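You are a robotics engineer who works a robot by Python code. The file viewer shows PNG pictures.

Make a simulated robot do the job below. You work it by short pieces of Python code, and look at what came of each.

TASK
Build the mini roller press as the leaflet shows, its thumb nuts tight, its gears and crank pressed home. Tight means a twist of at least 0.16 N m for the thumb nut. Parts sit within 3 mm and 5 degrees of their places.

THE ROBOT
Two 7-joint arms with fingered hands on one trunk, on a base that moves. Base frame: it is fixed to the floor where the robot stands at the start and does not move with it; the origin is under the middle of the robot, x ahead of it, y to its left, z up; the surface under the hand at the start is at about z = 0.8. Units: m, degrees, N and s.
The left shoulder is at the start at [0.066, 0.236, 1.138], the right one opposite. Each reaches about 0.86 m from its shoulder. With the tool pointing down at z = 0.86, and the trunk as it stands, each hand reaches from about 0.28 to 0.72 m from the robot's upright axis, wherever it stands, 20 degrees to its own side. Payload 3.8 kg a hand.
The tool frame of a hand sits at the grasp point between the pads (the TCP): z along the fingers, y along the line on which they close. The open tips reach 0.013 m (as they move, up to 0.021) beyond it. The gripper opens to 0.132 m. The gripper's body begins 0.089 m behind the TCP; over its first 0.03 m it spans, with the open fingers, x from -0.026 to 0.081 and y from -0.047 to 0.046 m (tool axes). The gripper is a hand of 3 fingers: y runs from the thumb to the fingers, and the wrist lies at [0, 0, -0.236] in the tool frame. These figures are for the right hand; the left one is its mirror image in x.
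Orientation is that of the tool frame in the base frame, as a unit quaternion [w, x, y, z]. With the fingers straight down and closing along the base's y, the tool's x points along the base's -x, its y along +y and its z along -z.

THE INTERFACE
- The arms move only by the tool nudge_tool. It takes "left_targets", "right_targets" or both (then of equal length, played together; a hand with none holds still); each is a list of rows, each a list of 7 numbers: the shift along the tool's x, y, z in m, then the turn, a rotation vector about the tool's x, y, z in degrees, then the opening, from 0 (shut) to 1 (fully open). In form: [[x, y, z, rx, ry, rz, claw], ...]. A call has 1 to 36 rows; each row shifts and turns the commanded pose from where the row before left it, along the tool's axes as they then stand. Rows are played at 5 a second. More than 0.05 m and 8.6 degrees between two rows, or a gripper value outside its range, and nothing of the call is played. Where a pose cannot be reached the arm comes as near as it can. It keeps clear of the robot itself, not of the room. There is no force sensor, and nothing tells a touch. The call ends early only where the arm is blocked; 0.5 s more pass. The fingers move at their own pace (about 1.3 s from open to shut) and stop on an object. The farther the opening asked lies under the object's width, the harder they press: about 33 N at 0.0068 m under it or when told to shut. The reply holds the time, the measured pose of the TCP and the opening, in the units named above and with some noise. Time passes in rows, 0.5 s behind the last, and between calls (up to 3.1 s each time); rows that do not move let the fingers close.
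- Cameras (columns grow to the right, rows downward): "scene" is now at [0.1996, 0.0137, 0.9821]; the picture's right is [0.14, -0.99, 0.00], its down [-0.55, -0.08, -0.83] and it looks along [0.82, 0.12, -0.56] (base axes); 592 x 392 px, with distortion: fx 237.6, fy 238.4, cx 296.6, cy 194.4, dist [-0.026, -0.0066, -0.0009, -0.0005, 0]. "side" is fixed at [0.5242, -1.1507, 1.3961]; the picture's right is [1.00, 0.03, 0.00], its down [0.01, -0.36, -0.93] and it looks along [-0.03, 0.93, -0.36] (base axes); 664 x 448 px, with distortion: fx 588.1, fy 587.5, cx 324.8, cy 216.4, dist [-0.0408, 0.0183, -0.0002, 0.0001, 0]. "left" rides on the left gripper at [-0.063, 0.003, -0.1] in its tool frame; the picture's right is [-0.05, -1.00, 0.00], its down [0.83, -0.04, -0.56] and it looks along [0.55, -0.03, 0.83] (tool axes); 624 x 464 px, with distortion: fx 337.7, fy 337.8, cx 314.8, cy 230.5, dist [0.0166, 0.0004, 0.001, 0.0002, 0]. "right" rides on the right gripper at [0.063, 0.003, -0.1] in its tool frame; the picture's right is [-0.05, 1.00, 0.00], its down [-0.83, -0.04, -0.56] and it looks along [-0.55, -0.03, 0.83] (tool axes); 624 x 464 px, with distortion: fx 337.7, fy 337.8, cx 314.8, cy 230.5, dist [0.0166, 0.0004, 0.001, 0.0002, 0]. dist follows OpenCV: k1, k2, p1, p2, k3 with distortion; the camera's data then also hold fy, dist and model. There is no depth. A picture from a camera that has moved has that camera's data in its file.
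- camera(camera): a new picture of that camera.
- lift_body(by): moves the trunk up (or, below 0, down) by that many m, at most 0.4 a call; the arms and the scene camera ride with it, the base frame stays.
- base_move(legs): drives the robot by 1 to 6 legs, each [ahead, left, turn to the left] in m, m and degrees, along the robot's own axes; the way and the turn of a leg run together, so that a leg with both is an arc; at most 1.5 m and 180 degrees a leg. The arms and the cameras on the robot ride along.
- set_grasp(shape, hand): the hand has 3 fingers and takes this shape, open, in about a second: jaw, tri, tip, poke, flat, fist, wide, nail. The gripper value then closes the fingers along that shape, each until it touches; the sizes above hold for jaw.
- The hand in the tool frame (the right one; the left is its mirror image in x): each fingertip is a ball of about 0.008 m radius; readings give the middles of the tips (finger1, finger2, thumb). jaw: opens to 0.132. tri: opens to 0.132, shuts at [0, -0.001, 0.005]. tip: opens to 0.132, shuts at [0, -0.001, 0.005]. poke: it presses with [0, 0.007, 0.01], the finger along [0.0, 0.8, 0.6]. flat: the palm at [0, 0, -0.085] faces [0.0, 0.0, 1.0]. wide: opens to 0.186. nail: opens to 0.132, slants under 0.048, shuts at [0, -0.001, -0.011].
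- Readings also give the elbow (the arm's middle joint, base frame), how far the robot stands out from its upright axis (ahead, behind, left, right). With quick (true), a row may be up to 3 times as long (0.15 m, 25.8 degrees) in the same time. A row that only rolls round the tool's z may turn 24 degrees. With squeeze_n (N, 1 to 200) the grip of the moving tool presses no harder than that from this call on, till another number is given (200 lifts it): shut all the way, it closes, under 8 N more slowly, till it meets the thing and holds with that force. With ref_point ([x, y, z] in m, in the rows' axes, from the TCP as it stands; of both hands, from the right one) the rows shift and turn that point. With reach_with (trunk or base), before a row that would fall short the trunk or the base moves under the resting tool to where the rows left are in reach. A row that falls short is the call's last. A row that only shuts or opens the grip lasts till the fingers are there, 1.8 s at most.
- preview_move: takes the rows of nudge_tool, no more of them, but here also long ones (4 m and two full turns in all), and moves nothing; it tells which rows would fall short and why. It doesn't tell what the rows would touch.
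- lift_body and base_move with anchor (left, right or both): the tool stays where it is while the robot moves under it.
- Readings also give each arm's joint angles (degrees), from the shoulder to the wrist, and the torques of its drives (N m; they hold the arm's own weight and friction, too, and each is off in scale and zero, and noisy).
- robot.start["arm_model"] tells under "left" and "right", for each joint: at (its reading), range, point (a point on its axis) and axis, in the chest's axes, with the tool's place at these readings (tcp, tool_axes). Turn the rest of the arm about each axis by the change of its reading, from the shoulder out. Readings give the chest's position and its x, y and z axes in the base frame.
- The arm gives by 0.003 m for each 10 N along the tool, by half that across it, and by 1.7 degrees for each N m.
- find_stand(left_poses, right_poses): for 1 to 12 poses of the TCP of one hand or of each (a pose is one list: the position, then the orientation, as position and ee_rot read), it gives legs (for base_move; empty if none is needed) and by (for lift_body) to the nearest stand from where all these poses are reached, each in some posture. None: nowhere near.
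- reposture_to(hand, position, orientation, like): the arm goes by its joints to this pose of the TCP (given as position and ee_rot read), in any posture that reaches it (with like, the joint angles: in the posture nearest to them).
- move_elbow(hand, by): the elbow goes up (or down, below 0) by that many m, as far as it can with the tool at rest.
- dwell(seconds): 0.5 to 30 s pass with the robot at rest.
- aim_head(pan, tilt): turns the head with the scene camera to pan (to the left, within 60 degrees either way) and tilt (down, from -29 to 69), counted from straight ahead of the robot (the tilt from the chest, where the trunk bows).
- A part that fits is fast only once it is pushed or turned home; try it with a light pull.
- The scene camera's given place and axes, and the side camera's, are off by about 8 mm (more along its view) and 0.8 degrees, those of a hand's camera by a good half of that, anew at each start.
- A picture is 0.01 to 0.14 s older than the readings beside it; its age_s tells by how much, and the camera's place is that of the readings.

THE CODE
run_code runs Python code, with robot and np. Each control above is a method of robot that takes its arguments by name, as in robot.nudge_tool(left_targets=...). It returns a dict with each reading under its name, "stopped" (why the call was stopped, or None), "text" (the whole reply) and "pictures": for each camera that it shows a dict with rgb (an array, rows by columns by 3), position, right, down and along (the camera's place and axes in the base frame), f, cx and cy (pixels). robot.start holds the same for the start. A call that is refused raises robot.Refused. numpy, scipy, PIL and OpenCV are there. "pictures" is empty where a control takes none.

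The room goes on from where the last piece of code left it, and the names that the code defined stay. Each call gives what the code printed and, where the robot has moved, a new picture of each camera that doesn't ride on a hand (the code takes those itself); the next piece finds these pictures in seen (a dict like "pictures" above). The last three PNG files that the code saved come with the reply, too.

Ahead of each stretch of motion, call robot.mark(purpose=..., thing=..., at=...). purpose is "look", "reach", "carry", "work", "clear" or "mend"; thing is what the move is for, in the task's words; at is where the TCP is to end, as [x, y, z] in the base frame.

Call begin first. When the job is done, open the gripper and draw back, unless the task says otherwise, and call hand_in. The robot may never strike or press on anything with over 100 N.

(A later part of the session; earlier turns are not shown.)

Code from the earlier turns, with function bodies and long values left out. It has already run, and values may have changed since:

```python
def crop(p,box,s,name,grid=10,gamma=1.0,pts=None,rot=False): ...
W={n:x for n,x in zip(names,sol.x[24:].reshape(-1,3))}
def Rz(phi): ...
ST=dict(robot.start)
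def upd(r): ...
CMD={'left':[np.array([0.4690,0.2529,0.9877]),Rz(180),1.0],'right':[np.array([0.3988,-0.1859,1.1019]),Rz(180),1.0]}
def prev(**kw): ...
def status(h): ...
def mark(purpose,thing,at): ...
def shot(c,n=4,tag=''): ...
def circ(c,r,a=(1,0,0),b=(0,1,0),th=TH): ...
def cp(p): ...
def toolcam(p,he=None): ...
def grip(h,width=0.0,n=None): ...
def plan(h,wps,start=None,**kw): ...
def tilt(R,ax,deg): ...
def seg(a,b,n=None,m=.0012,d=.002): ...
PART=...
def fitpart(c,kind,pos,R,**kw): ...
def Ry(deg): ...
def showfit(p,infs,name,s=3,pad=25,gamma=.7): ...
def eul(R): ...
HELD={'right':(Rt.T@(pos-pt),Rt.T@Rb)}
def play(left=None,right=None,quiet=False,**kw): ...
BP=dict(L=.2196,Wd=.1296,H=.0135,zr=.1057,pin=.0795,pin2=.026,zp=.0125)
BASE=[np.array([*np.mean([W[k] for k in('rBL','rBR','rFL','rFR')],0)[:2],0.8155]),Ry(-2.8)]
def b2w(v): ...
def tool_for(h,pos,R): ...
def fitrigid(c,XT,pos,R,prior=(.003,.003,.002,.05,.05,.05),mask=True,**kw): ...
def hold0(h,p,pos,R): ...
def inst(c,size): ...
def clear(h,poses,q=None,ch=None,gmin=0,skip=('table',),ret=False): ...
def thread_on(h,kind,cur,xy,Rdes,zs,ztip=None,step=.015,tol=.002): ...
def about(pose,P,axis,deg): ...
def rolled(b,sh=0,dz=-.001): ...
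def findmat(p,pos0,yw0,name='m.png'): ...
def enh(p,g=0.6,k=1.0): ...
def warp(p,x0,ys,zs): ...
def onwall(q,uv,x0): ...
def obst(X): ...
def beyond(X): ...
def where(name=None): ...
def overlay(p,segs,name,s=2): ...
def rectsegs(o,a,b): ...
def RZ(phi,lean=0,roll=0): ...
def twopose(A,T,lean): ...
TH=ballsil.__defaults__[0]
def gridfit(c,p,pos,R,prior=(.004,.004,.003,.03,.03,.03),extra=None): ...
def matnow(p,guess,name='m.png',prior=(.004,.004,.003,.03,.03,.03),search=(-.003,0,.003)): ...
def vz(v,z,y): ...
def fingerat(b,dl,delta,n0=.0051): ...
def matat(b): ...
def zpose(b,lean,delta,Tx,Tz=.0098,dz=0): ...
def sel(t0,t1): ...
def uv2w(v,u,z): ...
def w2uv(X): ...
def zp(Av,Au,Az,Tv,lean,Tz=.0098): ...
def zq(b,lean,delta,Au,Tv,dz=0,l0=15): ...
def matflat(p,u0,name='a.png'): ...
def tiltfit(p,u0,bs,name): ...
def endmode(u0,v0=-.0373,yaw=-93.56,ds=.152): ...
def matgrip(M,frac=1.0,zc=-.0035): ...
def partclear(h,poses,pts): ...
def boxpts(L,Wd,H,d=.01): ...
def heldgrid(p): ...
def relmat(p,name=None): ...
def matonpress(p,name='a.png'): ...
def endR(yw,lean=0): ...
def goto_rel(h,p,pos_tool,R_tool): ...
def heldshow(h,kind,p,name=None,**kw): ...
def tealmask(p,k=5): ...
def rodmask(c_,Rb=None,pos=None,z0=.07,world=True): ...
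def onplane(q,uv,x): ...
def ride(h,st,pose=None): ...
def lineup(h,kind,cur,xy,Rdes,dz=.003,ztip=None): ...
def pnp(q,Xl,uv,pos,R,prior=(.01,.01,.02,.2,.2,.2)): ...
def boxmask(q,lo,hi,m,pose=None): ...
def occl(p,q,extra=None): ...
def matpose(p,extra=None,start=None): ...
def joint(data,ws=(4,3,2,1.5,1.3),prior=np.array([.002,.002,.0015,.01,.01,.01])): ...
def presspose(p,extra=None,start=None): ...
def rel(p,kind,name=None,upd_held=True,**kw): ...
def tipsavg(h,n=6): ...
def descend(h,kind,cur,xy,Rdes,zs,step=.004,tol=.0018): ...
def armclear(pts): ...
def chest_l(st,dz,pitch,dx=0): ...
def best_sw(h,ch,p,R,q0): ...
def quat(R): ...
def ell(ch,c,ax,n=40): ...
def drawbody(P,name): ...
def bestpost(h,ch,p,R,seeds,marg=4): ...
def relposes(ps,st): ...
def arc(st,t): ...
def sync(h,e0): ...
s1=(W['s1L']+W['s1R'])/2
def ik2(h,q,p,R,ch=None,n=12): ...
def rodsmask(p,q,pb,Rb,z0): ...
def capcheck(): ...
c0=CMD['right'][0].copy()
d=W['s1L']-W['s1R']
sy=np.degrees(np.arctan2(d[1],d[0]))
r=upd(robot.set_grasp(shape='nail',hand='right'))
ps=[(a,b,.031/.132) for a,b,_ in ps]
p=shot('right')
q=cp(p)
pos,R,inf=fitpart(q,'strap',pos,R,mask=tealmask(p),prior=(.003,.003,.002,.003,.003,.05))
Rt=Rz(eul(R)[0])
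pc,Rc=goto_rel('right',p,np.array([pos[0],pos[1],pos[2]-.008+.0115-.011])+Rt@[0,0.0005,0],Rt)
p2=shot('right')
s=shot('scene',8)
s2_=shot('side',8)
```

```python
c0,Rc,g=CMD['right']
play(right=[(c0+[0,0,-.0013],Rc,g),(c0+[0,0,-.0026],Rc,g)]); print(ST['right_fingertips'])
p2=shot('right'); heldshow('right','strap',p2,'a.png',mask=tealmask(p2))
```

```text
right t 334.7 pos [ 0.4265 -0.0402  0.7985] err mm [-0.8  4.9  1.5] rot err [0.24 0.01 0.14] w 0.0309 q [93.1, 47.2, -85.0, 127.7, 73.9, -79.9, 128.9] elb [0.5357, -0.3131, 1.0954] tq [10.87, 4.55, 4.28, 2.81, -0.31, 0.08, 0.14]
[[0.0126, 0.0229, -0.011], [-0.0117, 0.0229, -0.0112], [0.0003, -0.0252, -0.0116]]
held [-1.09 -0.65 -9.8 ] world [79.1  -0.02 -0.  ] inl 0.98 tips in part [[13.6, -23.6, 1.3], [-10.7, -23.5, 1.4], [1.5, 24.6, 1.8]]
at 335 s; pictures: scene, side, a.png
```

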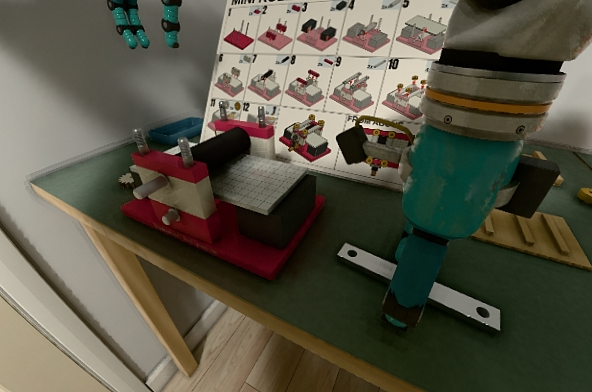

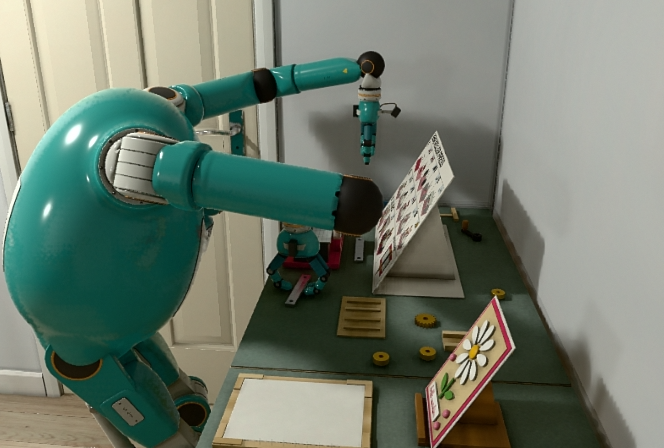

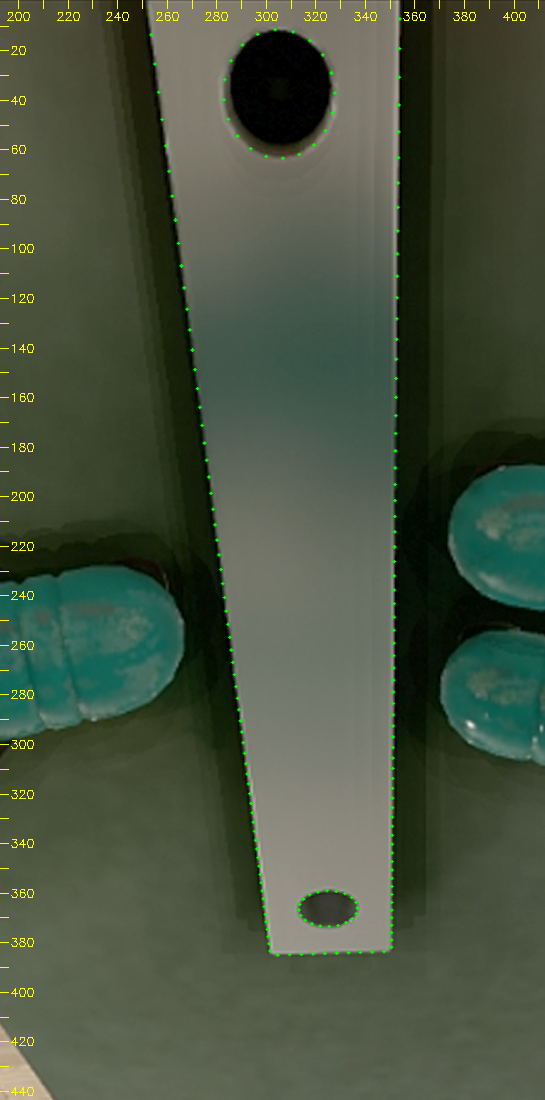

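```python
c0,Rc,g=CMD['right']
play(right=[(c0+[0,0,-.0012],Rc,g)],quiet=True)
grip('right',0,6); status('right')
p2=shot('right'); heldshow('right','strap',p2,'a.png',mask=tealmask(p2))
s2_=shot('side',8); crop(s2_,(260,240,340,320),10,'b.png',gamma=.6)
```

```text
width 0.0187 tips [[0.0118, 0.0166, -0.0105], [-0.0121, 0.0163, -0.0112], [0.0003, -0.0198, -0.0119]]
right t 335.8 pos [ 0.427  -0.0406  0.797 ] err mm [-0.3  4.5  1.2] rot err [0.24 0.01 0.14] w 0.0187 q [93.0, 47.2, -85.0, 127.6, 73.8, -79.9, 128.8] elb [0.5349, -0.3137, 1.0945] tq [11.5, 5.46, 4.26, 2.4, -0.09, 0.11, 0.02]
held [ -1.09  -0.99 -10.55] world [79.35  0.11  0.28] inl 0.97 tips in part [[12.7, -17.7, 0.1], [-11.2, -17.2, 0.7], [1.6, 18.8, 1.2]]
at 336 s; pictures: scene, side, a.png, b.png
```

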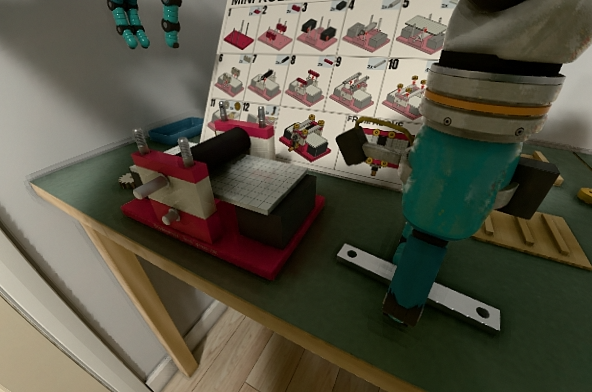

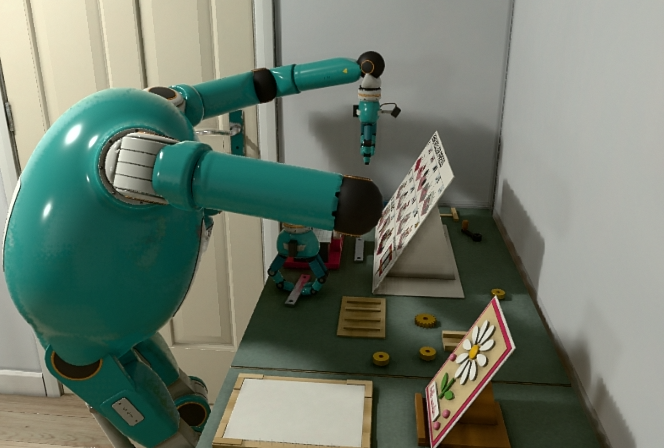

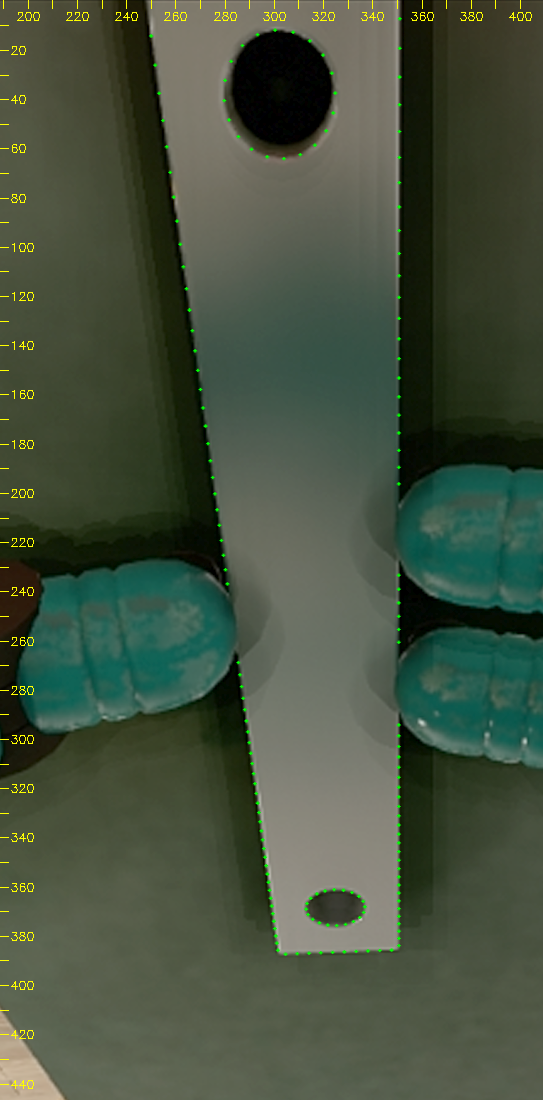

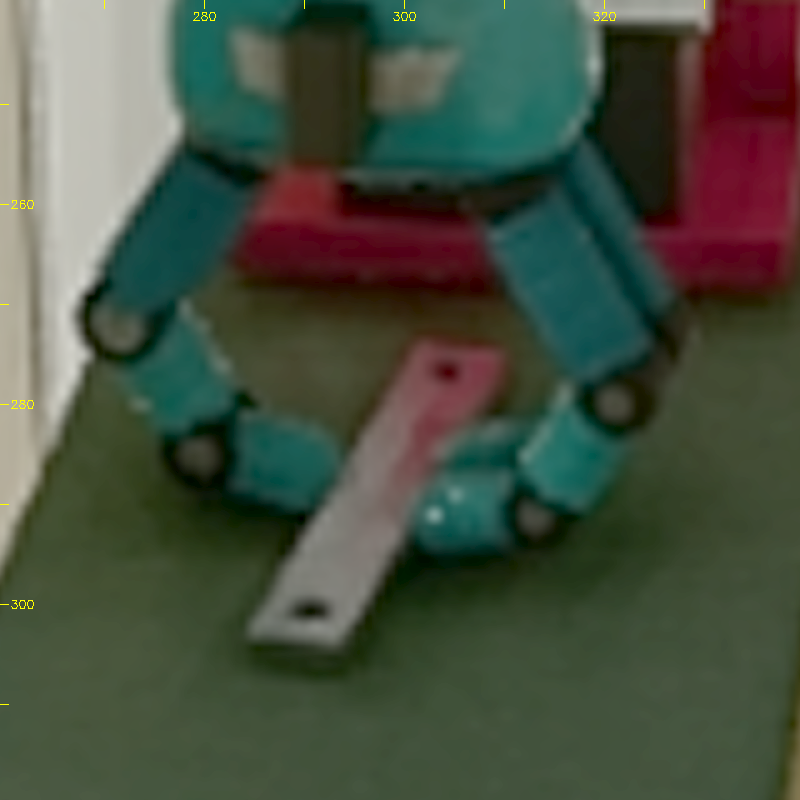

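```python
RS=Ry(180)
mark('carry','grey strap',b2w(np.array([0,-.029,.0902-.0105])))
c0,Rc,g=CMD['right']; h0=HELD['right']
play(right=[(c0+[0,0,d],Rc,g) for d in(.003,.009,.017)]); print(ST['right_fingertips'])
p=shot('right'); inf=heldshow('right','strap',p,'a.png',mask=tealmask(p)); print('slip',(HELD['right'][0]-h0[0])*1000)
```

```text
right t 336.9 pos [ 0.4247 -0.0415  0.813 ] err mm [-2.6  3.6  0.2] rot err [0.24 0.01 0.05] w 0.0087 q [95.5, 48.1, -84.3, 129.1, 76.5, -80.2, 129.5] elb [0.5374, -0.3128, 1.1089] tq [11.64, 4.63, 4.77, 2.0, -0.17, -0.03, 0.06]
[[0.0116, 0.0096, -0.0105], [-0.0119, 0.0111, -0.011], [0.0006, -0.0142, -0.0123]]
held [-1.16 -1.84  5.27] world [78.85 -0.2  -0.11] inl 0.92 tips in part [[12.8, -11.5, 15.8], [-10.7, -12.9, 16.3], [1.8, 12.3, 17.6]]
slip [-0.0772 -0.853  15.8253]
at 337 s; pictures: scene, side, a.png
```

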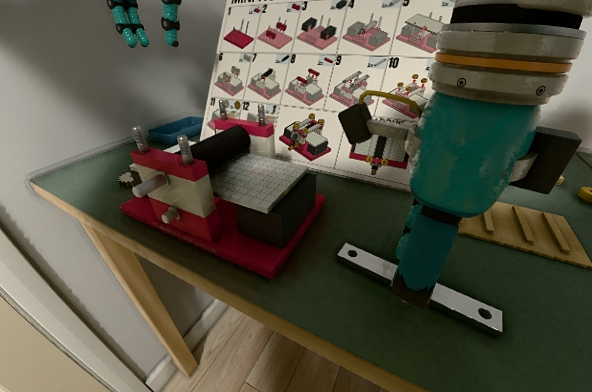

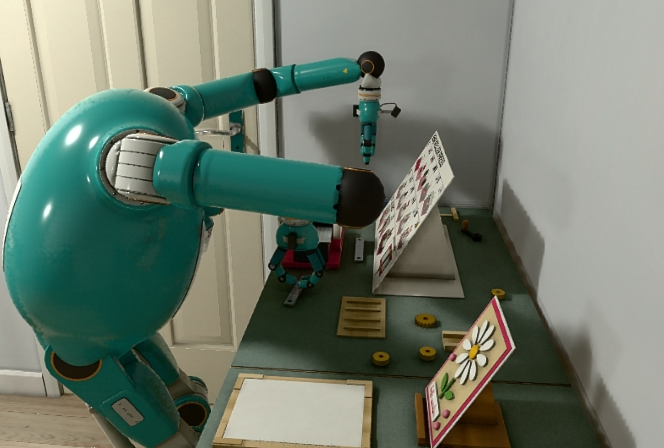

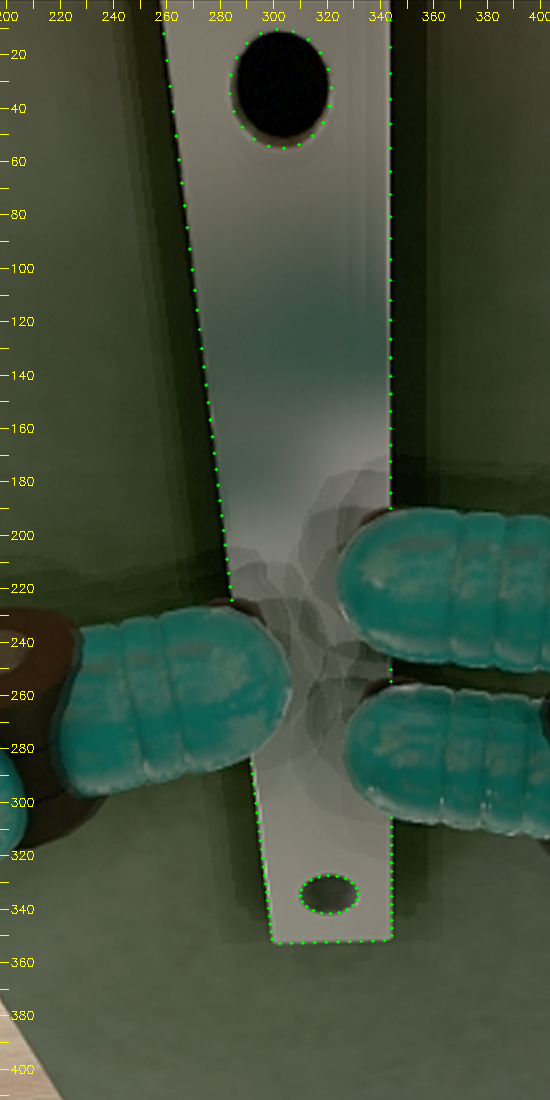

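```python
mark('mend','grey strap',CMD['right'][0]+[0,0,-.018])
c0,Rc,g=CMD['right']; g=.031/.132
play(right=[(c0,Rc,g)]+[(c0+[0,0,-d],Rc,g) for d in(.008,.014,.017,.0185)],squeeze_n=18)
HELD['right']=h0; p2=shot('right'); heldshow('right','strap',p2,None,mask=tealmask(p2))
grip('right',0,18); status('right')
p2=shot('right'); heldshow('right','strap',p2,'a.png',mask=tealmask(p2))
s2_=shot('side',8); crop(s2_,(260,240,340,320),10,'b.png',gamma=.6)
```

```text
right t 339.1 pos [ 0.4263 -0.0416  0.7965] err mm [-1.   3.5  2.2] rot err [0.27 0.33 0.21] w 0.0315 q [93.8, 47.3, -85.5, 127.6, 74.5, -79.5, 128.8] elb [0.5351, -0.3125, 1.091] tq [11.04, 4.71, 3.59, 2.13, -0.13, 0.16, 0.06]
held [ -1.58  -2.49 -11.15] world [78.84  0.02  0.07] inl 0.98 tips in part [[14.0, -25.6, -0.1], [-10.2, -26.9, 0.0], [1.1, 22.5, 0.9]]
width 0.0207 tips [[0.0122, 0.0157, -0.0112], [-0.0118, 0.0156, -0.0111], [0.0004, -0.0203, -0.0128]]
right t 339.8 pos [ 0.4255 -0.0402  0.7962] err mm [-1.8  4.9  1.9] rot err [0.2  0.42 0.21] w 0.0207 q [93.8, 47.3, -85.4, 127.7, 74.5, -79.4, 128.9] elb [0.5351, -0.3125, 1.091] tq [10.29, 5.04, 2.97, 1.68, -0.33, -0.15, 0.03]
held [ -1.55  -1.1  -10.92] world [78.74 -0.01  0.14] inl 0.97 tips in part [[13.8, -16.8, 0.3], [-10.2, -16.7, 0.2], [1.9, 19.2, 1.9]]
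at 340 s; pictures: scene, side, a.png, b.png
```

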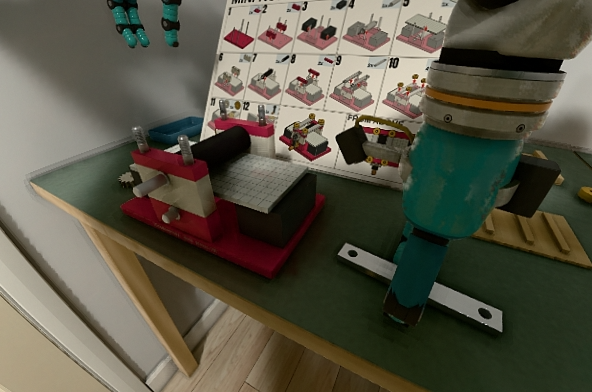

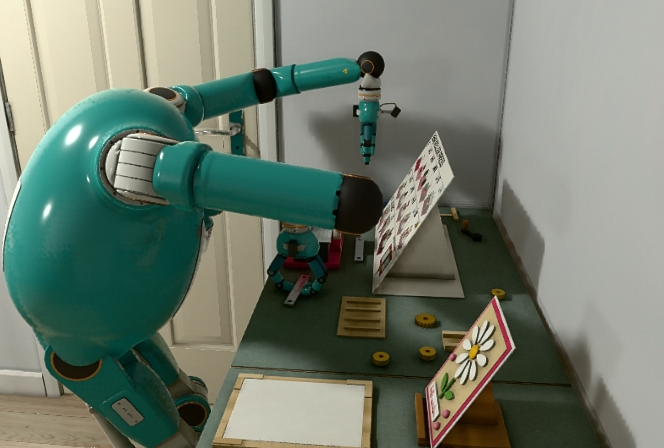

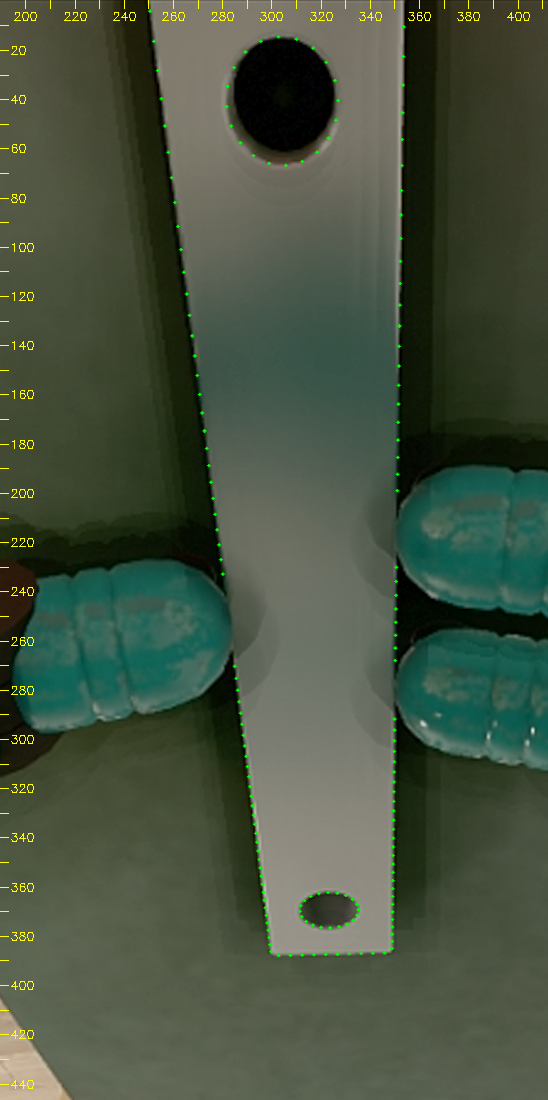

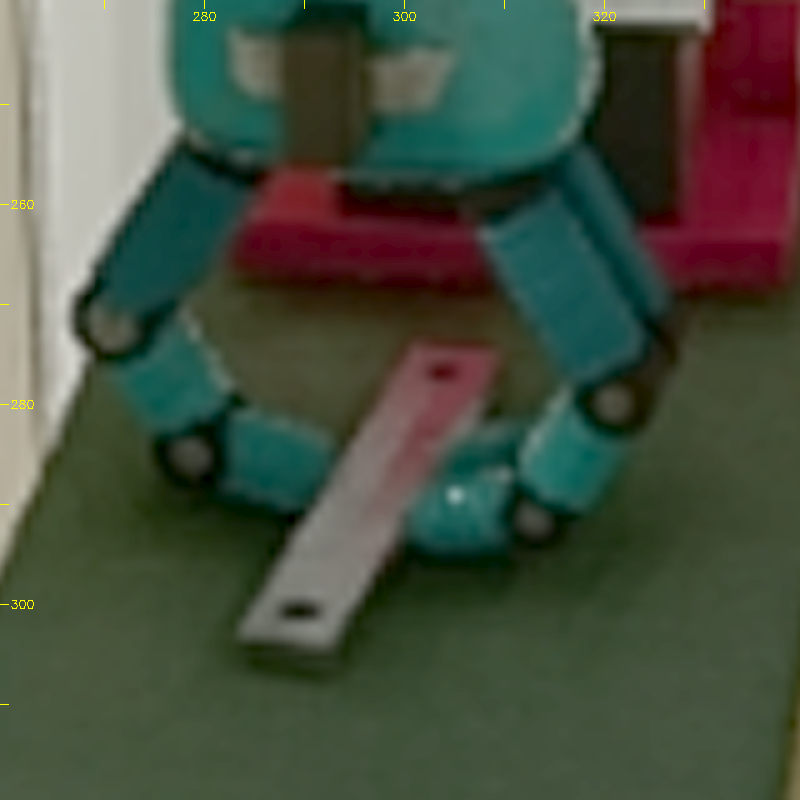

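```python
p=shot('right'); heldshow('right','strap',p,None,mask=tealmask(p)); crop(p,(190,170,430,330),5,'b.png',gamma=.6)
c0,Rc,g=CMD['right']; h0=HELD['right']
play(right=[(c0+[0,0,d],Rc,g) for d in(.001,.002,.003,.005,.008)]); print(ST['right_fingertips'])
p=shot('right'); inf=heldshow('right','strap',p,'a.png',mask=tealmask(p)); print('slip',(HELD['right'][0]-h0[0])*1000)
crop(p,(190,170,430,330),5,'c.png',gamma=.6)
```

```text
held [ -1.55  -1.1  -10.92] world [78.74 -0.02  0.15] inl 0.97 tips in part [[13.7, -16.8, 0.3], [-10.3, -16.7, 0.2], [1.9, 19.2, 1.9]]
right t 341.3 pos [ 0.4264 -0.0422  0.8018] err mm [-0.9  2.9 -0.5] rot err [0.27 0.33 0.21] w 0.0141 q [94.3, 47.5, -84.8, 128.0, 75.4, -79.9, 128.9] elb [0.5371, -0.3118, 1.0997] tq [12.18, 5.7, 4.9, 2.08, -0.16, 0.03, 0.04]
[[0.0125, 0.0138, -0.0108], [-0.0125, 0.0133, -0.0109], [-0.0007, -0.0173, -0.0122]]
held [ -1.55  -1.57 -10.38] world [78.64 -0.01 -2.47] inl 0.96 tips in part [[14.1, -15.4, -0.3], [-10.9, -14.9, -0.2], [0.8, 15.6, 2.5]]
slip [ 0.0009 -0.4719  0.5415]
at 341 s; pictures: scene, side, b.png, a.png, c.png
```

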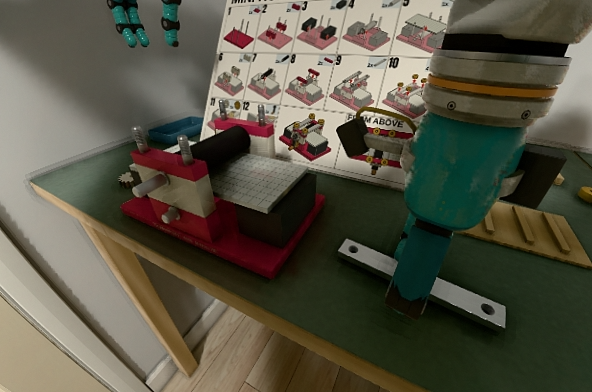

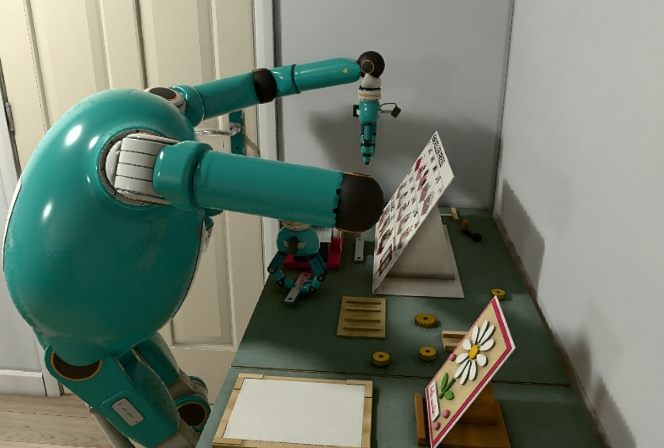

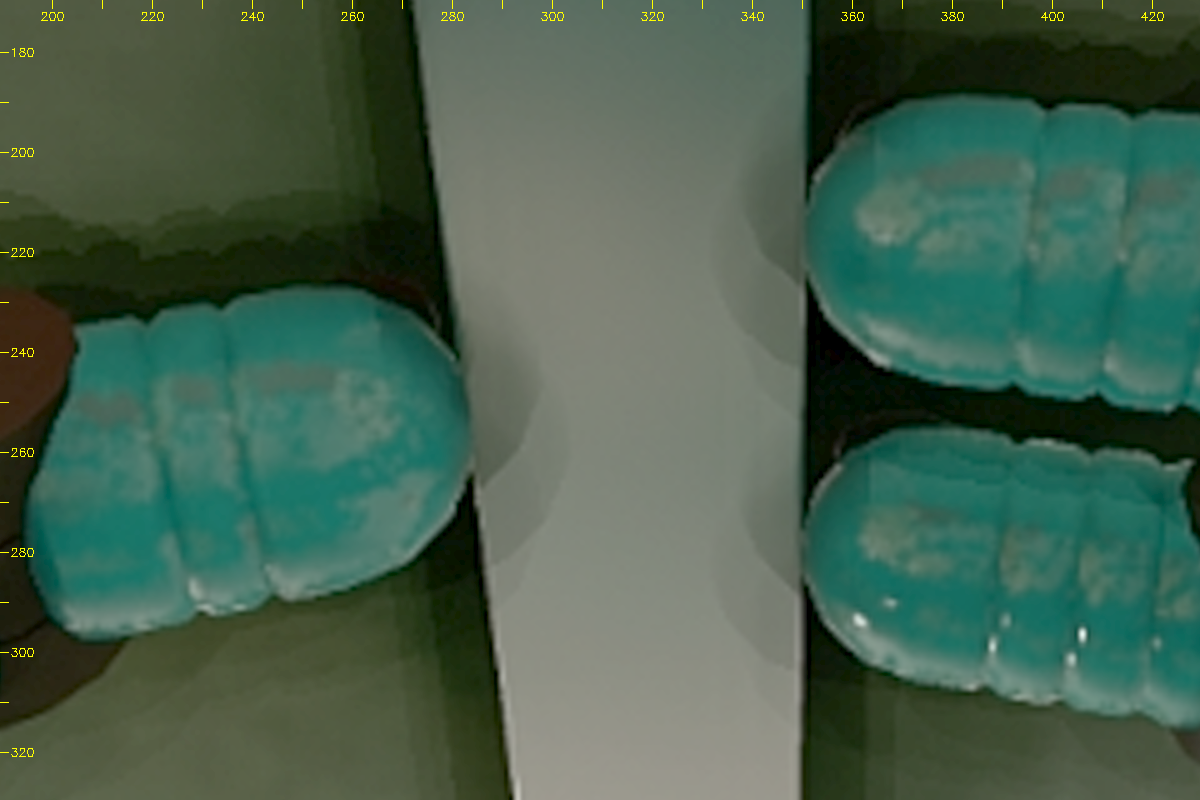

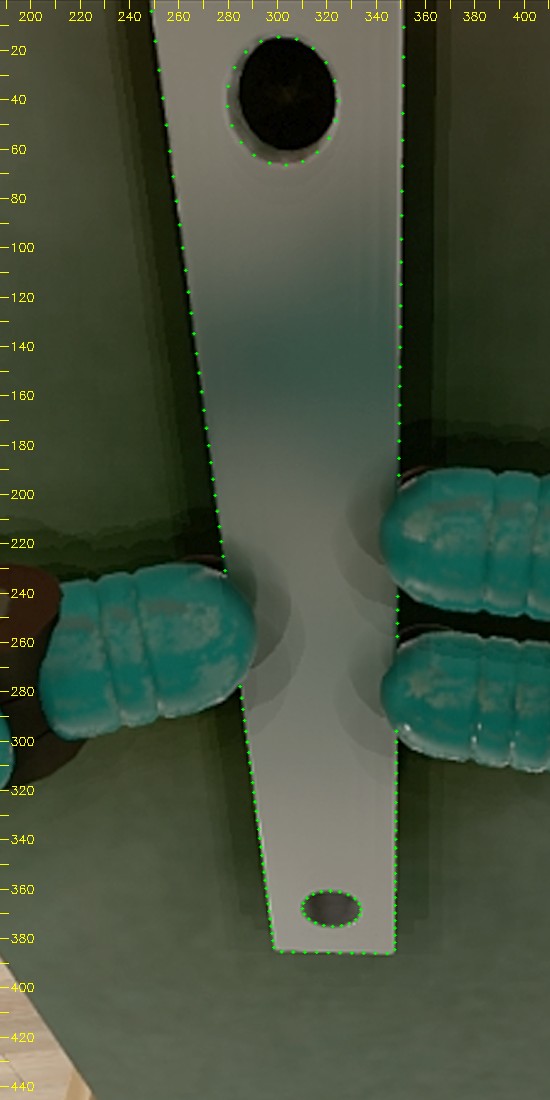

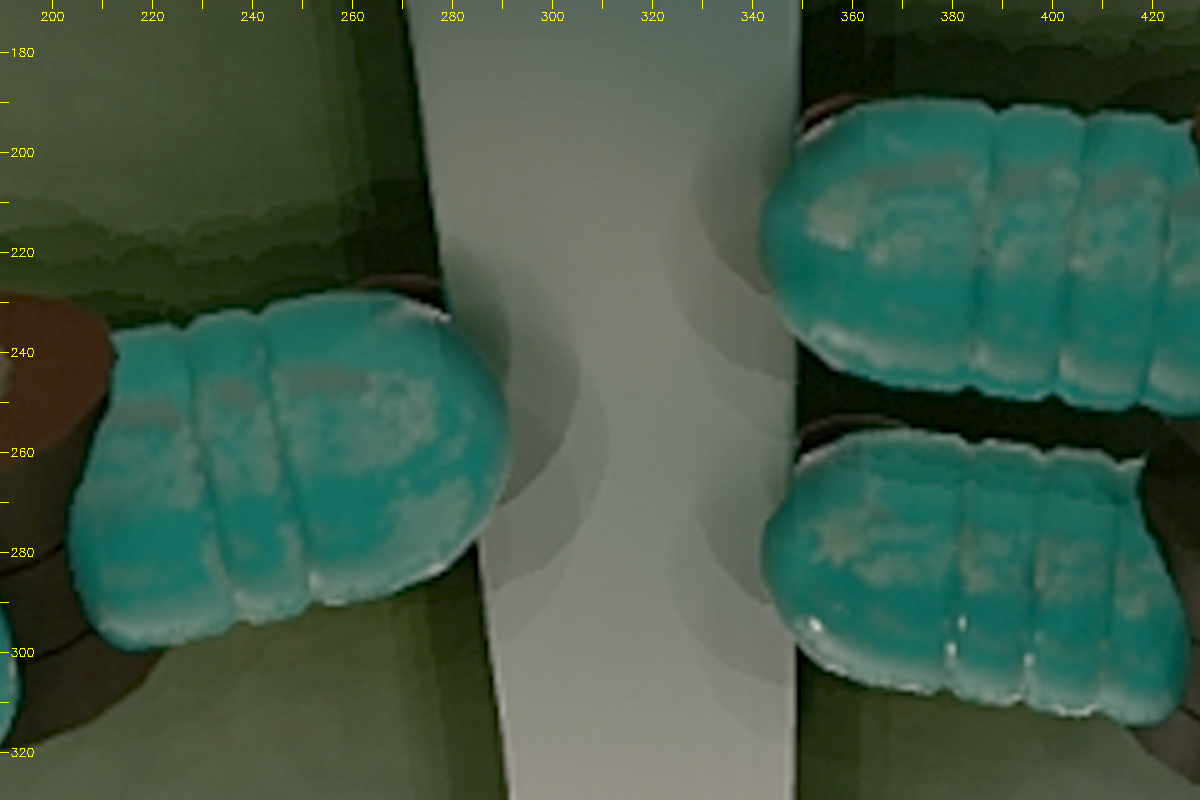

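```python
p=shot('right'); h0=HELD['right']; inf=heldshow('right','strap',p,None,mask=tealmask(p)); print('creep',(HELD['right'][0]-h0[0])*1000)
top=b2w(np.array([0,-.029,BP['zr']+0.008+0.009]))
pt,Rt=tool_for('right',top,BASE[1]@RS); err=np.array([-.001,.0035,.001])
mark('carry','grey strap',b2w(np.array([0,-.029,.0902-.0105])))
c0=CMD['right'][0].copy()
ps=plan('right',[(c0+[0.003,0,.04],None,None),((0.448,0.02,0.915),Rz(140),None),(pt-err+[0,-.035,.012],Rt,None),(pt-err,Rt,None)],step=.03,astep=7)
clear('right',ps); partclear('right',ps,boxpts(.136,.02,.008)); r=prev(right=ps)
if 'every row' in r['text'] and np.linalg.norm(HELD['right'][0]-h0[0])<.0006:
    play(right=ps); p=shot('right'); cur=rel(p,'strap','a.png')
```

```text
held [ -1.54  -1.58 -10.41] world [78.64 -0.04 -2.97] inl 0.96 tips in part [[14.0, -15.4, -0.5], [-11.0, -14.9, -0.3], [0.8, 15.6, 2.6]]
creep [ 0.006  -0.0088 -0.0334]
right n 19 ikerr 0.0001 q end [115.  20. -76.  88.  96. -91.  20.] elbow [ 0.511 -0.132  1.169] {'hand-rods': (32, 18)}
  part {'table': (18, 0), 'rods': (5, 18)}
every row is in reach
right t 345.4 pos [0.4469 0.1504 0.9286] err mm [-0.8  3.4  1.7] rot err [ 0.17  0.25 -0.02] w 0.0129 q [114.6, 19.3, -75.1, 87.4, 95.6, -91.8, 20.4] elb [0.5105, -0.1293, 1.1647] tq [14.41, 6.46, 5.7, 0.44, -0.26, 0.01, 0.06]
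held [-1.66 -2.   -8.98] [-0.06 -0.72 -2.68] inl 0.70
base [0.4494 0.178  0.8166] [-2.85 -0.26 -0.04] med 0.23 n 240 | part top [  0.75 -30.05 120.81] bottom [  0.61 -30.09 112.81] [-179.97   -1.02    0.28]
at 345 s; pictures: scene, side, a.png
```

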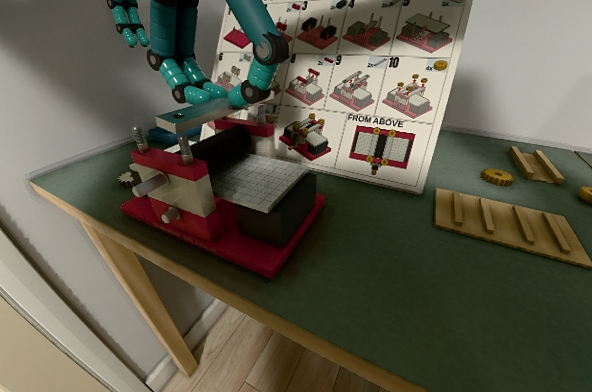

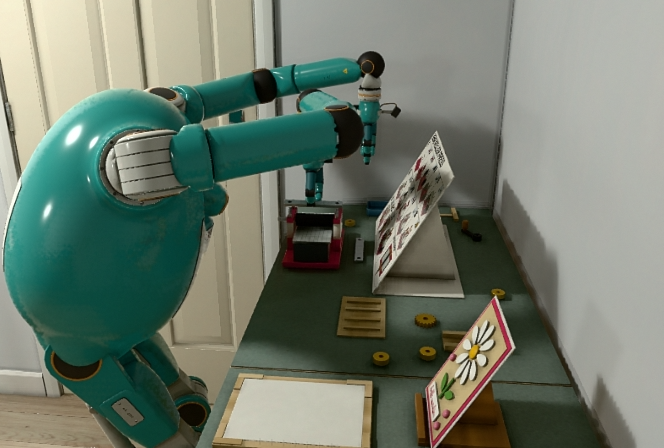

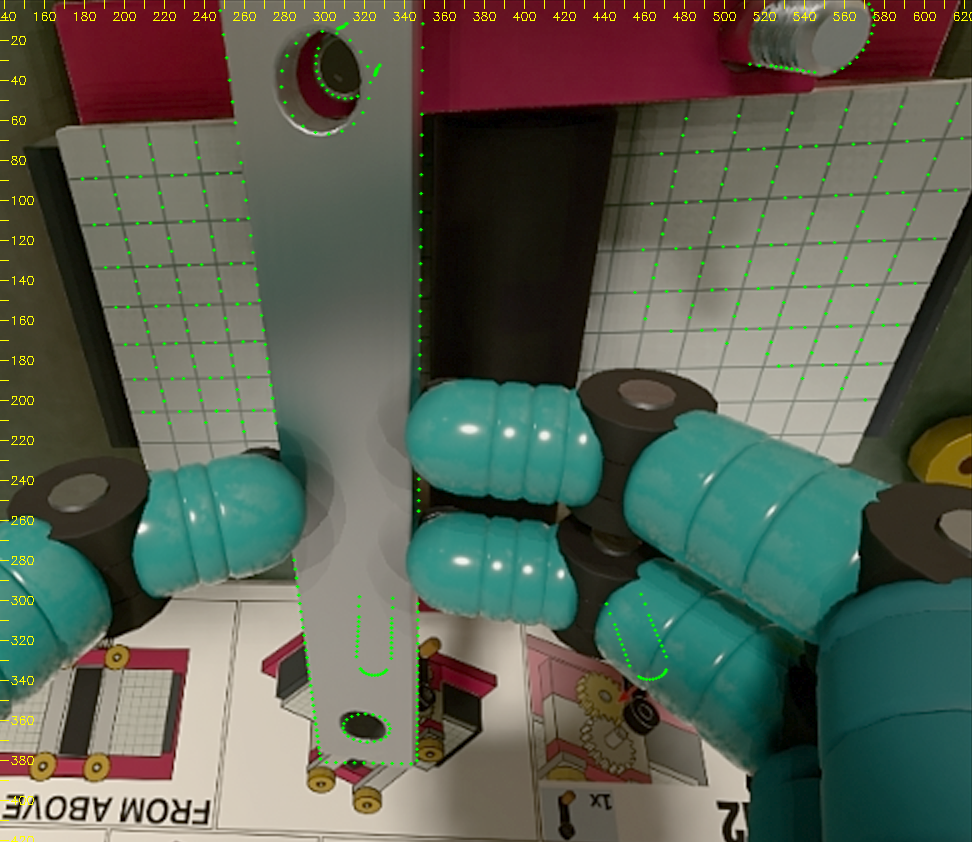

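```python
def multifit(h,kind,p,rolls=(0,-3,-6,-9),dzs=(0,),mask=None,name=None):
    c=toolcam(p); hp,hR=HELD[h]; res=[]
    for r_ in rolls:
        for dz in dzs:
            pos,R,inf=fitpart(c,kind,hp+[0,0,dz],tilt(hR,'x',r_),mask=tealmask(p) if mask is None else mask,prior=(.003,.003,.002,.1,.05,.05)); res.append((inf['inl'],pos,R,inf))
            print(r_,dz,np.round(pos*1000,2),eul(np.diag([1,-1,-1.])@R),round(inf['inl'],2))
    b=max(res,key=lambda t:t[0]); HELD[h]=(b[1],b[2])
    if name: showfit(c,[b[3]],name,3,pad=40)
p=shot('right'); multifit('right','strap',p,dzs=(0,-.001),name='b.png')
cur=rel(p,'strap',None,upd_held=False)
s=shot('scene',8); crop(s,(130,60,290,200),6,'c.png',gamma=.7)
```

```text
0 0 [-1.65 -2.02 -8.86] [-0.07 -0.95 -3.12] 0.72
0 -0.001 [-1.64 -2.02 -8.9 ] [-0.08 -0.98 -3.42] 0.71
-3 0 [-1.64 -2.03 -8.95] [-0.08 -1.03 -4.11] 0.68
-3 -0.001 [-1.64 -2.04 -8.97] [-0.08 -1.03 -4.15] 0.67
-6 0 [-1.64 -2.05 -8.99] [-0.09 -1.04 -4.46] 0.67
-6 -0.001 [-1.63 -2.05 -9.03] [-0.1  -1.07 -4.7 ] 0.66
-9 0 [-1.59 -2.02 -9.03] [-0.01 -0.99 -5.02] 0.73
-9 -0.001 [-1.59 -2.02 -9.05] [-0.01 -0.99 -5.02] 0.74
base [0.4494 0.178  0.8166] [-2.85 -0.26 -0.04] med 0.23 n 240 | part top [  0.68 -30.07 120.88] bottom [  0.5  -29.79 112.89] [-179.94   -1.29   -2.07]
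at 345 s; pictures: b.png, c.png
```

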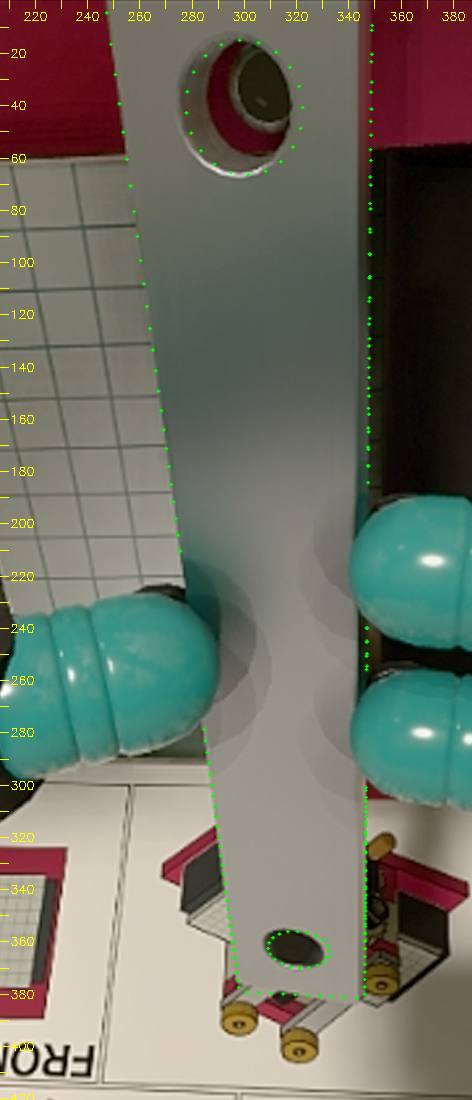

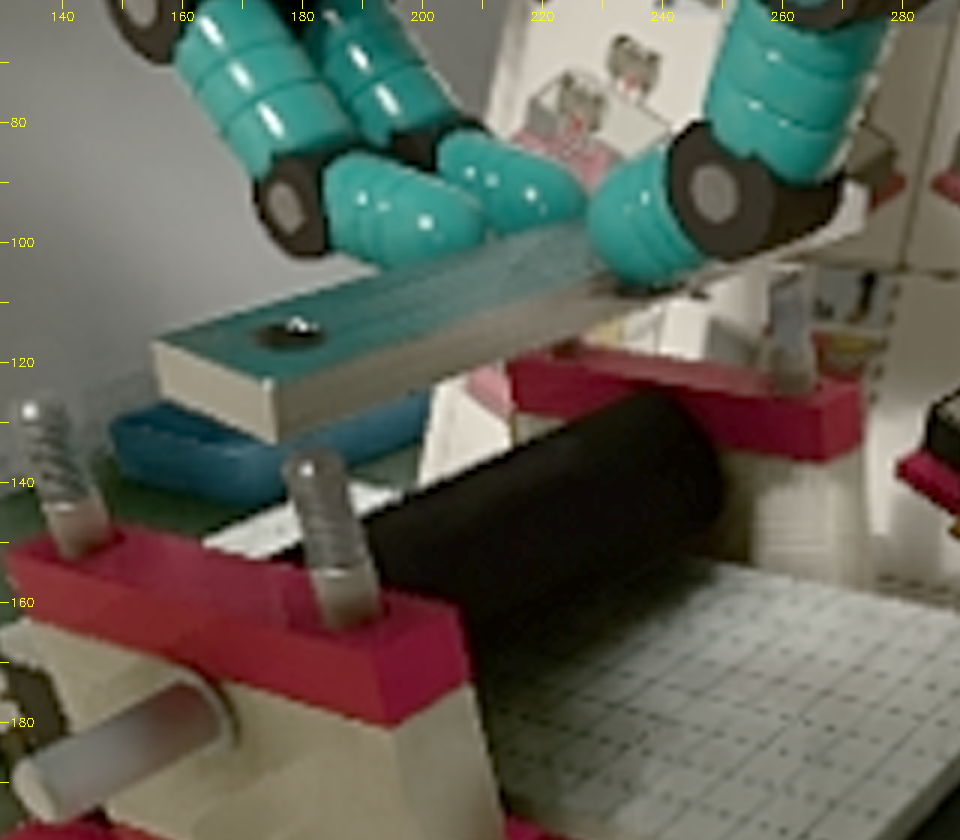

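```python
def strapmodel(cam,L=.136,Wd=.02,H=.008,hs=.112,hr=.00465,**_):
    x,y=L/2,Wd/2; S=[]
    for s in(-1,1):
        S.append(seg((-x,s*y,0),(x,s*y,0),d=.002)); S.append(seg((s*x,-y,0),(s*x,y,0),d=.0015))
        if cam[1]*s>y+.002: S.append(seg((-x,s*y,-H),(x,s*y,-H),d=.002))
        c=np.array([s*hs/2,0,0.]); S.append(circ(c,hr+.0001,th=TH))
        X,T=circ(c-[0,0,H],hr,th=TH); t=H/(cam[2]+H); Y=X+(cam-X)*t; ok=np.hypot(*(Y-c)[:,:2].T)<hr-.0005
        if ok.any(): S.append((X[ok],T[ok]))
    return np.vstack([s[0] for s in S]),np.vstack([s[1] for s in S])
_fitpart0=fitpart
def fitpart(c,kind,pos,R,**kw):
    if kind=='strap':
        kw.setdefault('prior',(.003,.003,.002,.1,.05,.05))
        return fitrigid(c,strapmodel(R.T@(c['position']-pos)),pos,R,**kw)
    return _fitpart0(c,kind,pos,R,**kw)
HELD['right']=(np.array([-.0016,-.0026,-.0092]),HELD['right'][1])
multifit('right','strap',p,rolls=(-2,-5,-8,-11),dzs=(0,),name='b.png')
heldshow('right','strap',p,'b.png',mask=tealmask(p))
cur=rel(p,'strap',None,upd_held=False)
```

```text
-2 0 [-1.65 -2.82 -7.71] [ -0.02   0.06 -12.33] 0.9
-5 0 [-1.65 -2.82 -7.71] [ -0.02   0.06 -12.35] 0.9
-8 0 [-1.65 -2.82 -7.71] [ -0.02   0.06 -12.4 ] 0.89
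-11 0 [-1.65 -2.82 -7.71] [ -0.02   0.06 -12.43] 0.89
held [-1.65 -2.82 -7.7 ] world [177.26   0.02  -9.37] inl 0.90 tips in part [[14.1, -16.9, -0.5], [-10.9, -16.4, -0.3], [1.5, 13.7, 6.8]]
base [0.4494 0.178  0.8166] [-2.85 -0.26 -0.03] med 0.22 n 239 | part top [  0.73 -30.93 119.58] bottom [  0.7  -29.62 111.69] [-179.89   -0.23   -9.41]
at 345 s; pictures: b.png
```

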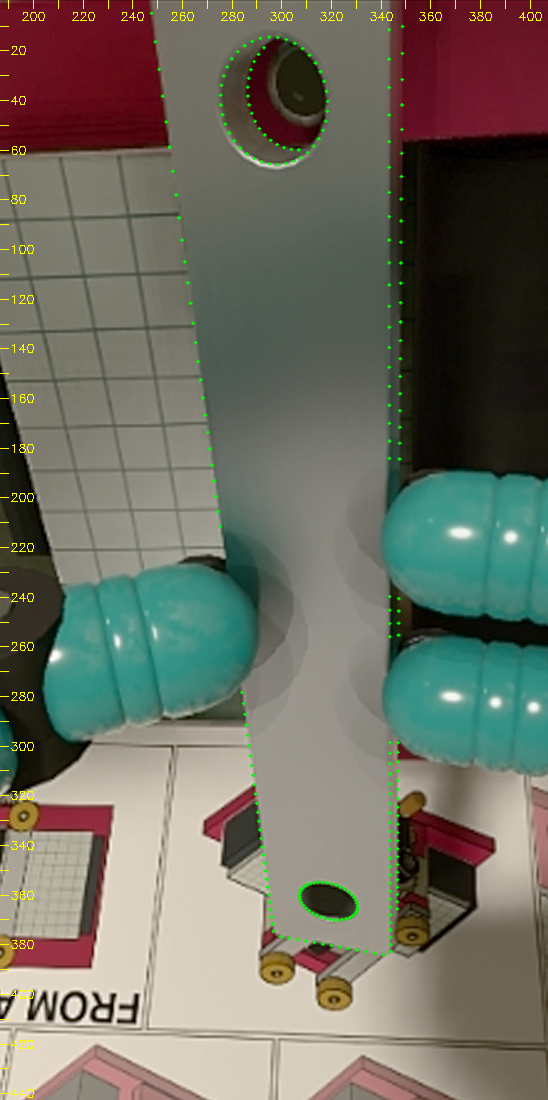

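```python
RSd=tilt(RS,'x',-1.5)
cur,e,p=lineup('right','strap',cur,(0,-.0291),RSd,dz=.003); print(e); ok=False
if e<.0012 and abs(eul(cur[1])[2])<5:
    cur,ok=thread_on('right','strap',cur,(0,-.0291),RSd,[0.0945]); print(ok)
```

```text
right t 346.0 pos [0.4461 0.1508 0.925 ] err mm [-0.9  3.   1.7] rot err [ 0.03 -0.06  0.11] w 0.0129 q [116.5, 13.5, -77.2, 78.3, 98.3, -97.9, 17.4] elb [0.4929, -0.0989, 1.1682] tq [13.42, 7.93, 5.54, -0.6, -0.2, -0.11, 0.03]
held [-1.68 -2.82 -7.63] [ -0.01   0.07 -12.41] inl 0.89
base [0.4496 0.1779 0.8161] [-2.8  -0.2  -0.06] med 0.24 n 189 | part top [ -0.83 -28.28 116.08] bottom [ -0.81 -28.07 108.09] [-179.84    0.13   -1.53]
0.0013115262401222532
at 346 s; pictures: scene, side, a.png
```

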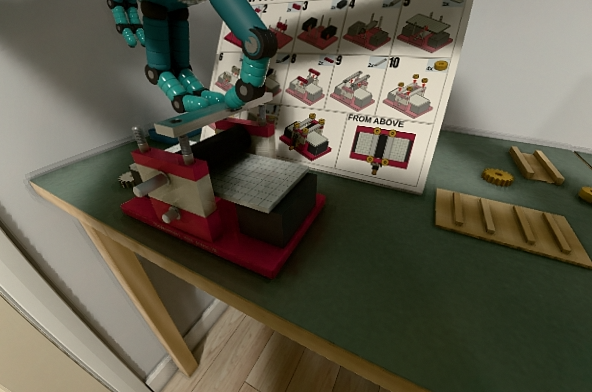

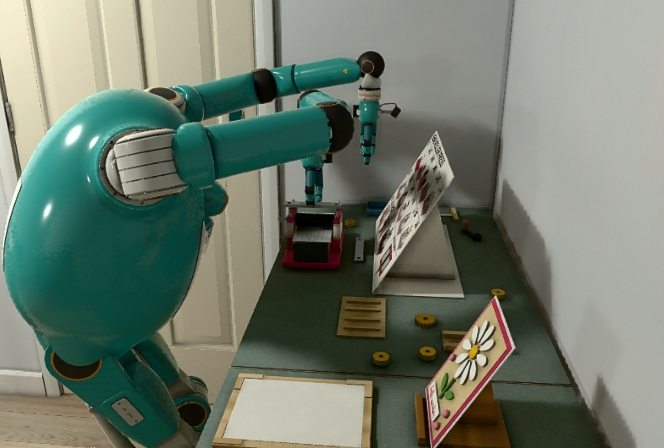

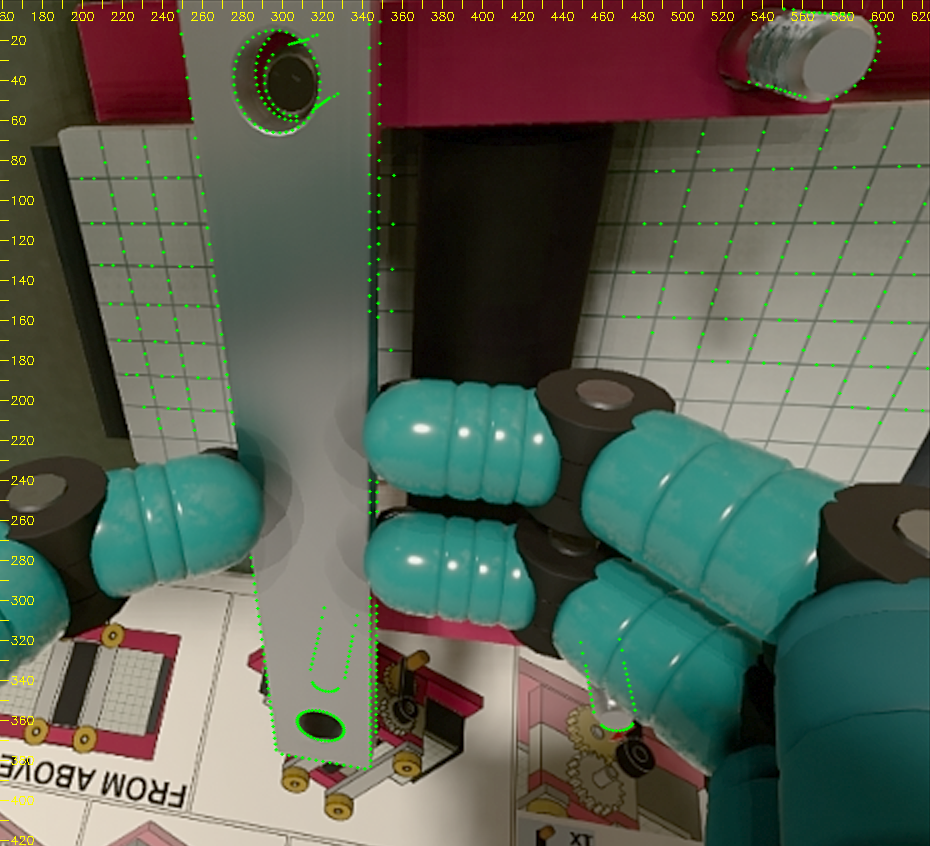

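```python
cur,ok=thread_on('right','strap',cur,(-.0002,-.0289),RSd,[0.0945]); print(ok)
if ok:
    b=cur[0]-cur[1][:,2]*.008; t=np.array([0,-.029]); tt=b[:2]+(t-b[:2])*.7+(cur[0]-b)[:2]
    cur,ok=descend('right','strap',cur,tt,RSd,[.0855],step=.003); print(ok)
```

```text
right t 347.7 pos [0.4463 0.1505 0.912 ] err mm [-1.7  3.5  2.3] rot err [ 0.28 -0.09  0.26] w 0.0129 q [115.9, 13.5, -78.7, 78.5, 98.0, -96.1, 17.2] elb [0.4924, -0.1, 1.165] tq [13.82, 6.49, 5.12, -0.27, -0.21, -0.16, 0.05]
held [-2.18 -2.85 -6.19] [-0.11  1.56 -4.6 ] inl 0.60
base [0.45   0.1801 0.8155] [-2.79 -0.13 -0.01] med 0.23 n 175 | part top [  0.9  -29.97 101.14] bottom [  1.13 -30.83  93.19] [-179.63    1.6     6.17]
DID NOT FOLLOW 0.0015223425315323159 7.951820211911611
False
at 348 s; pictures: scene, side, a.png
```

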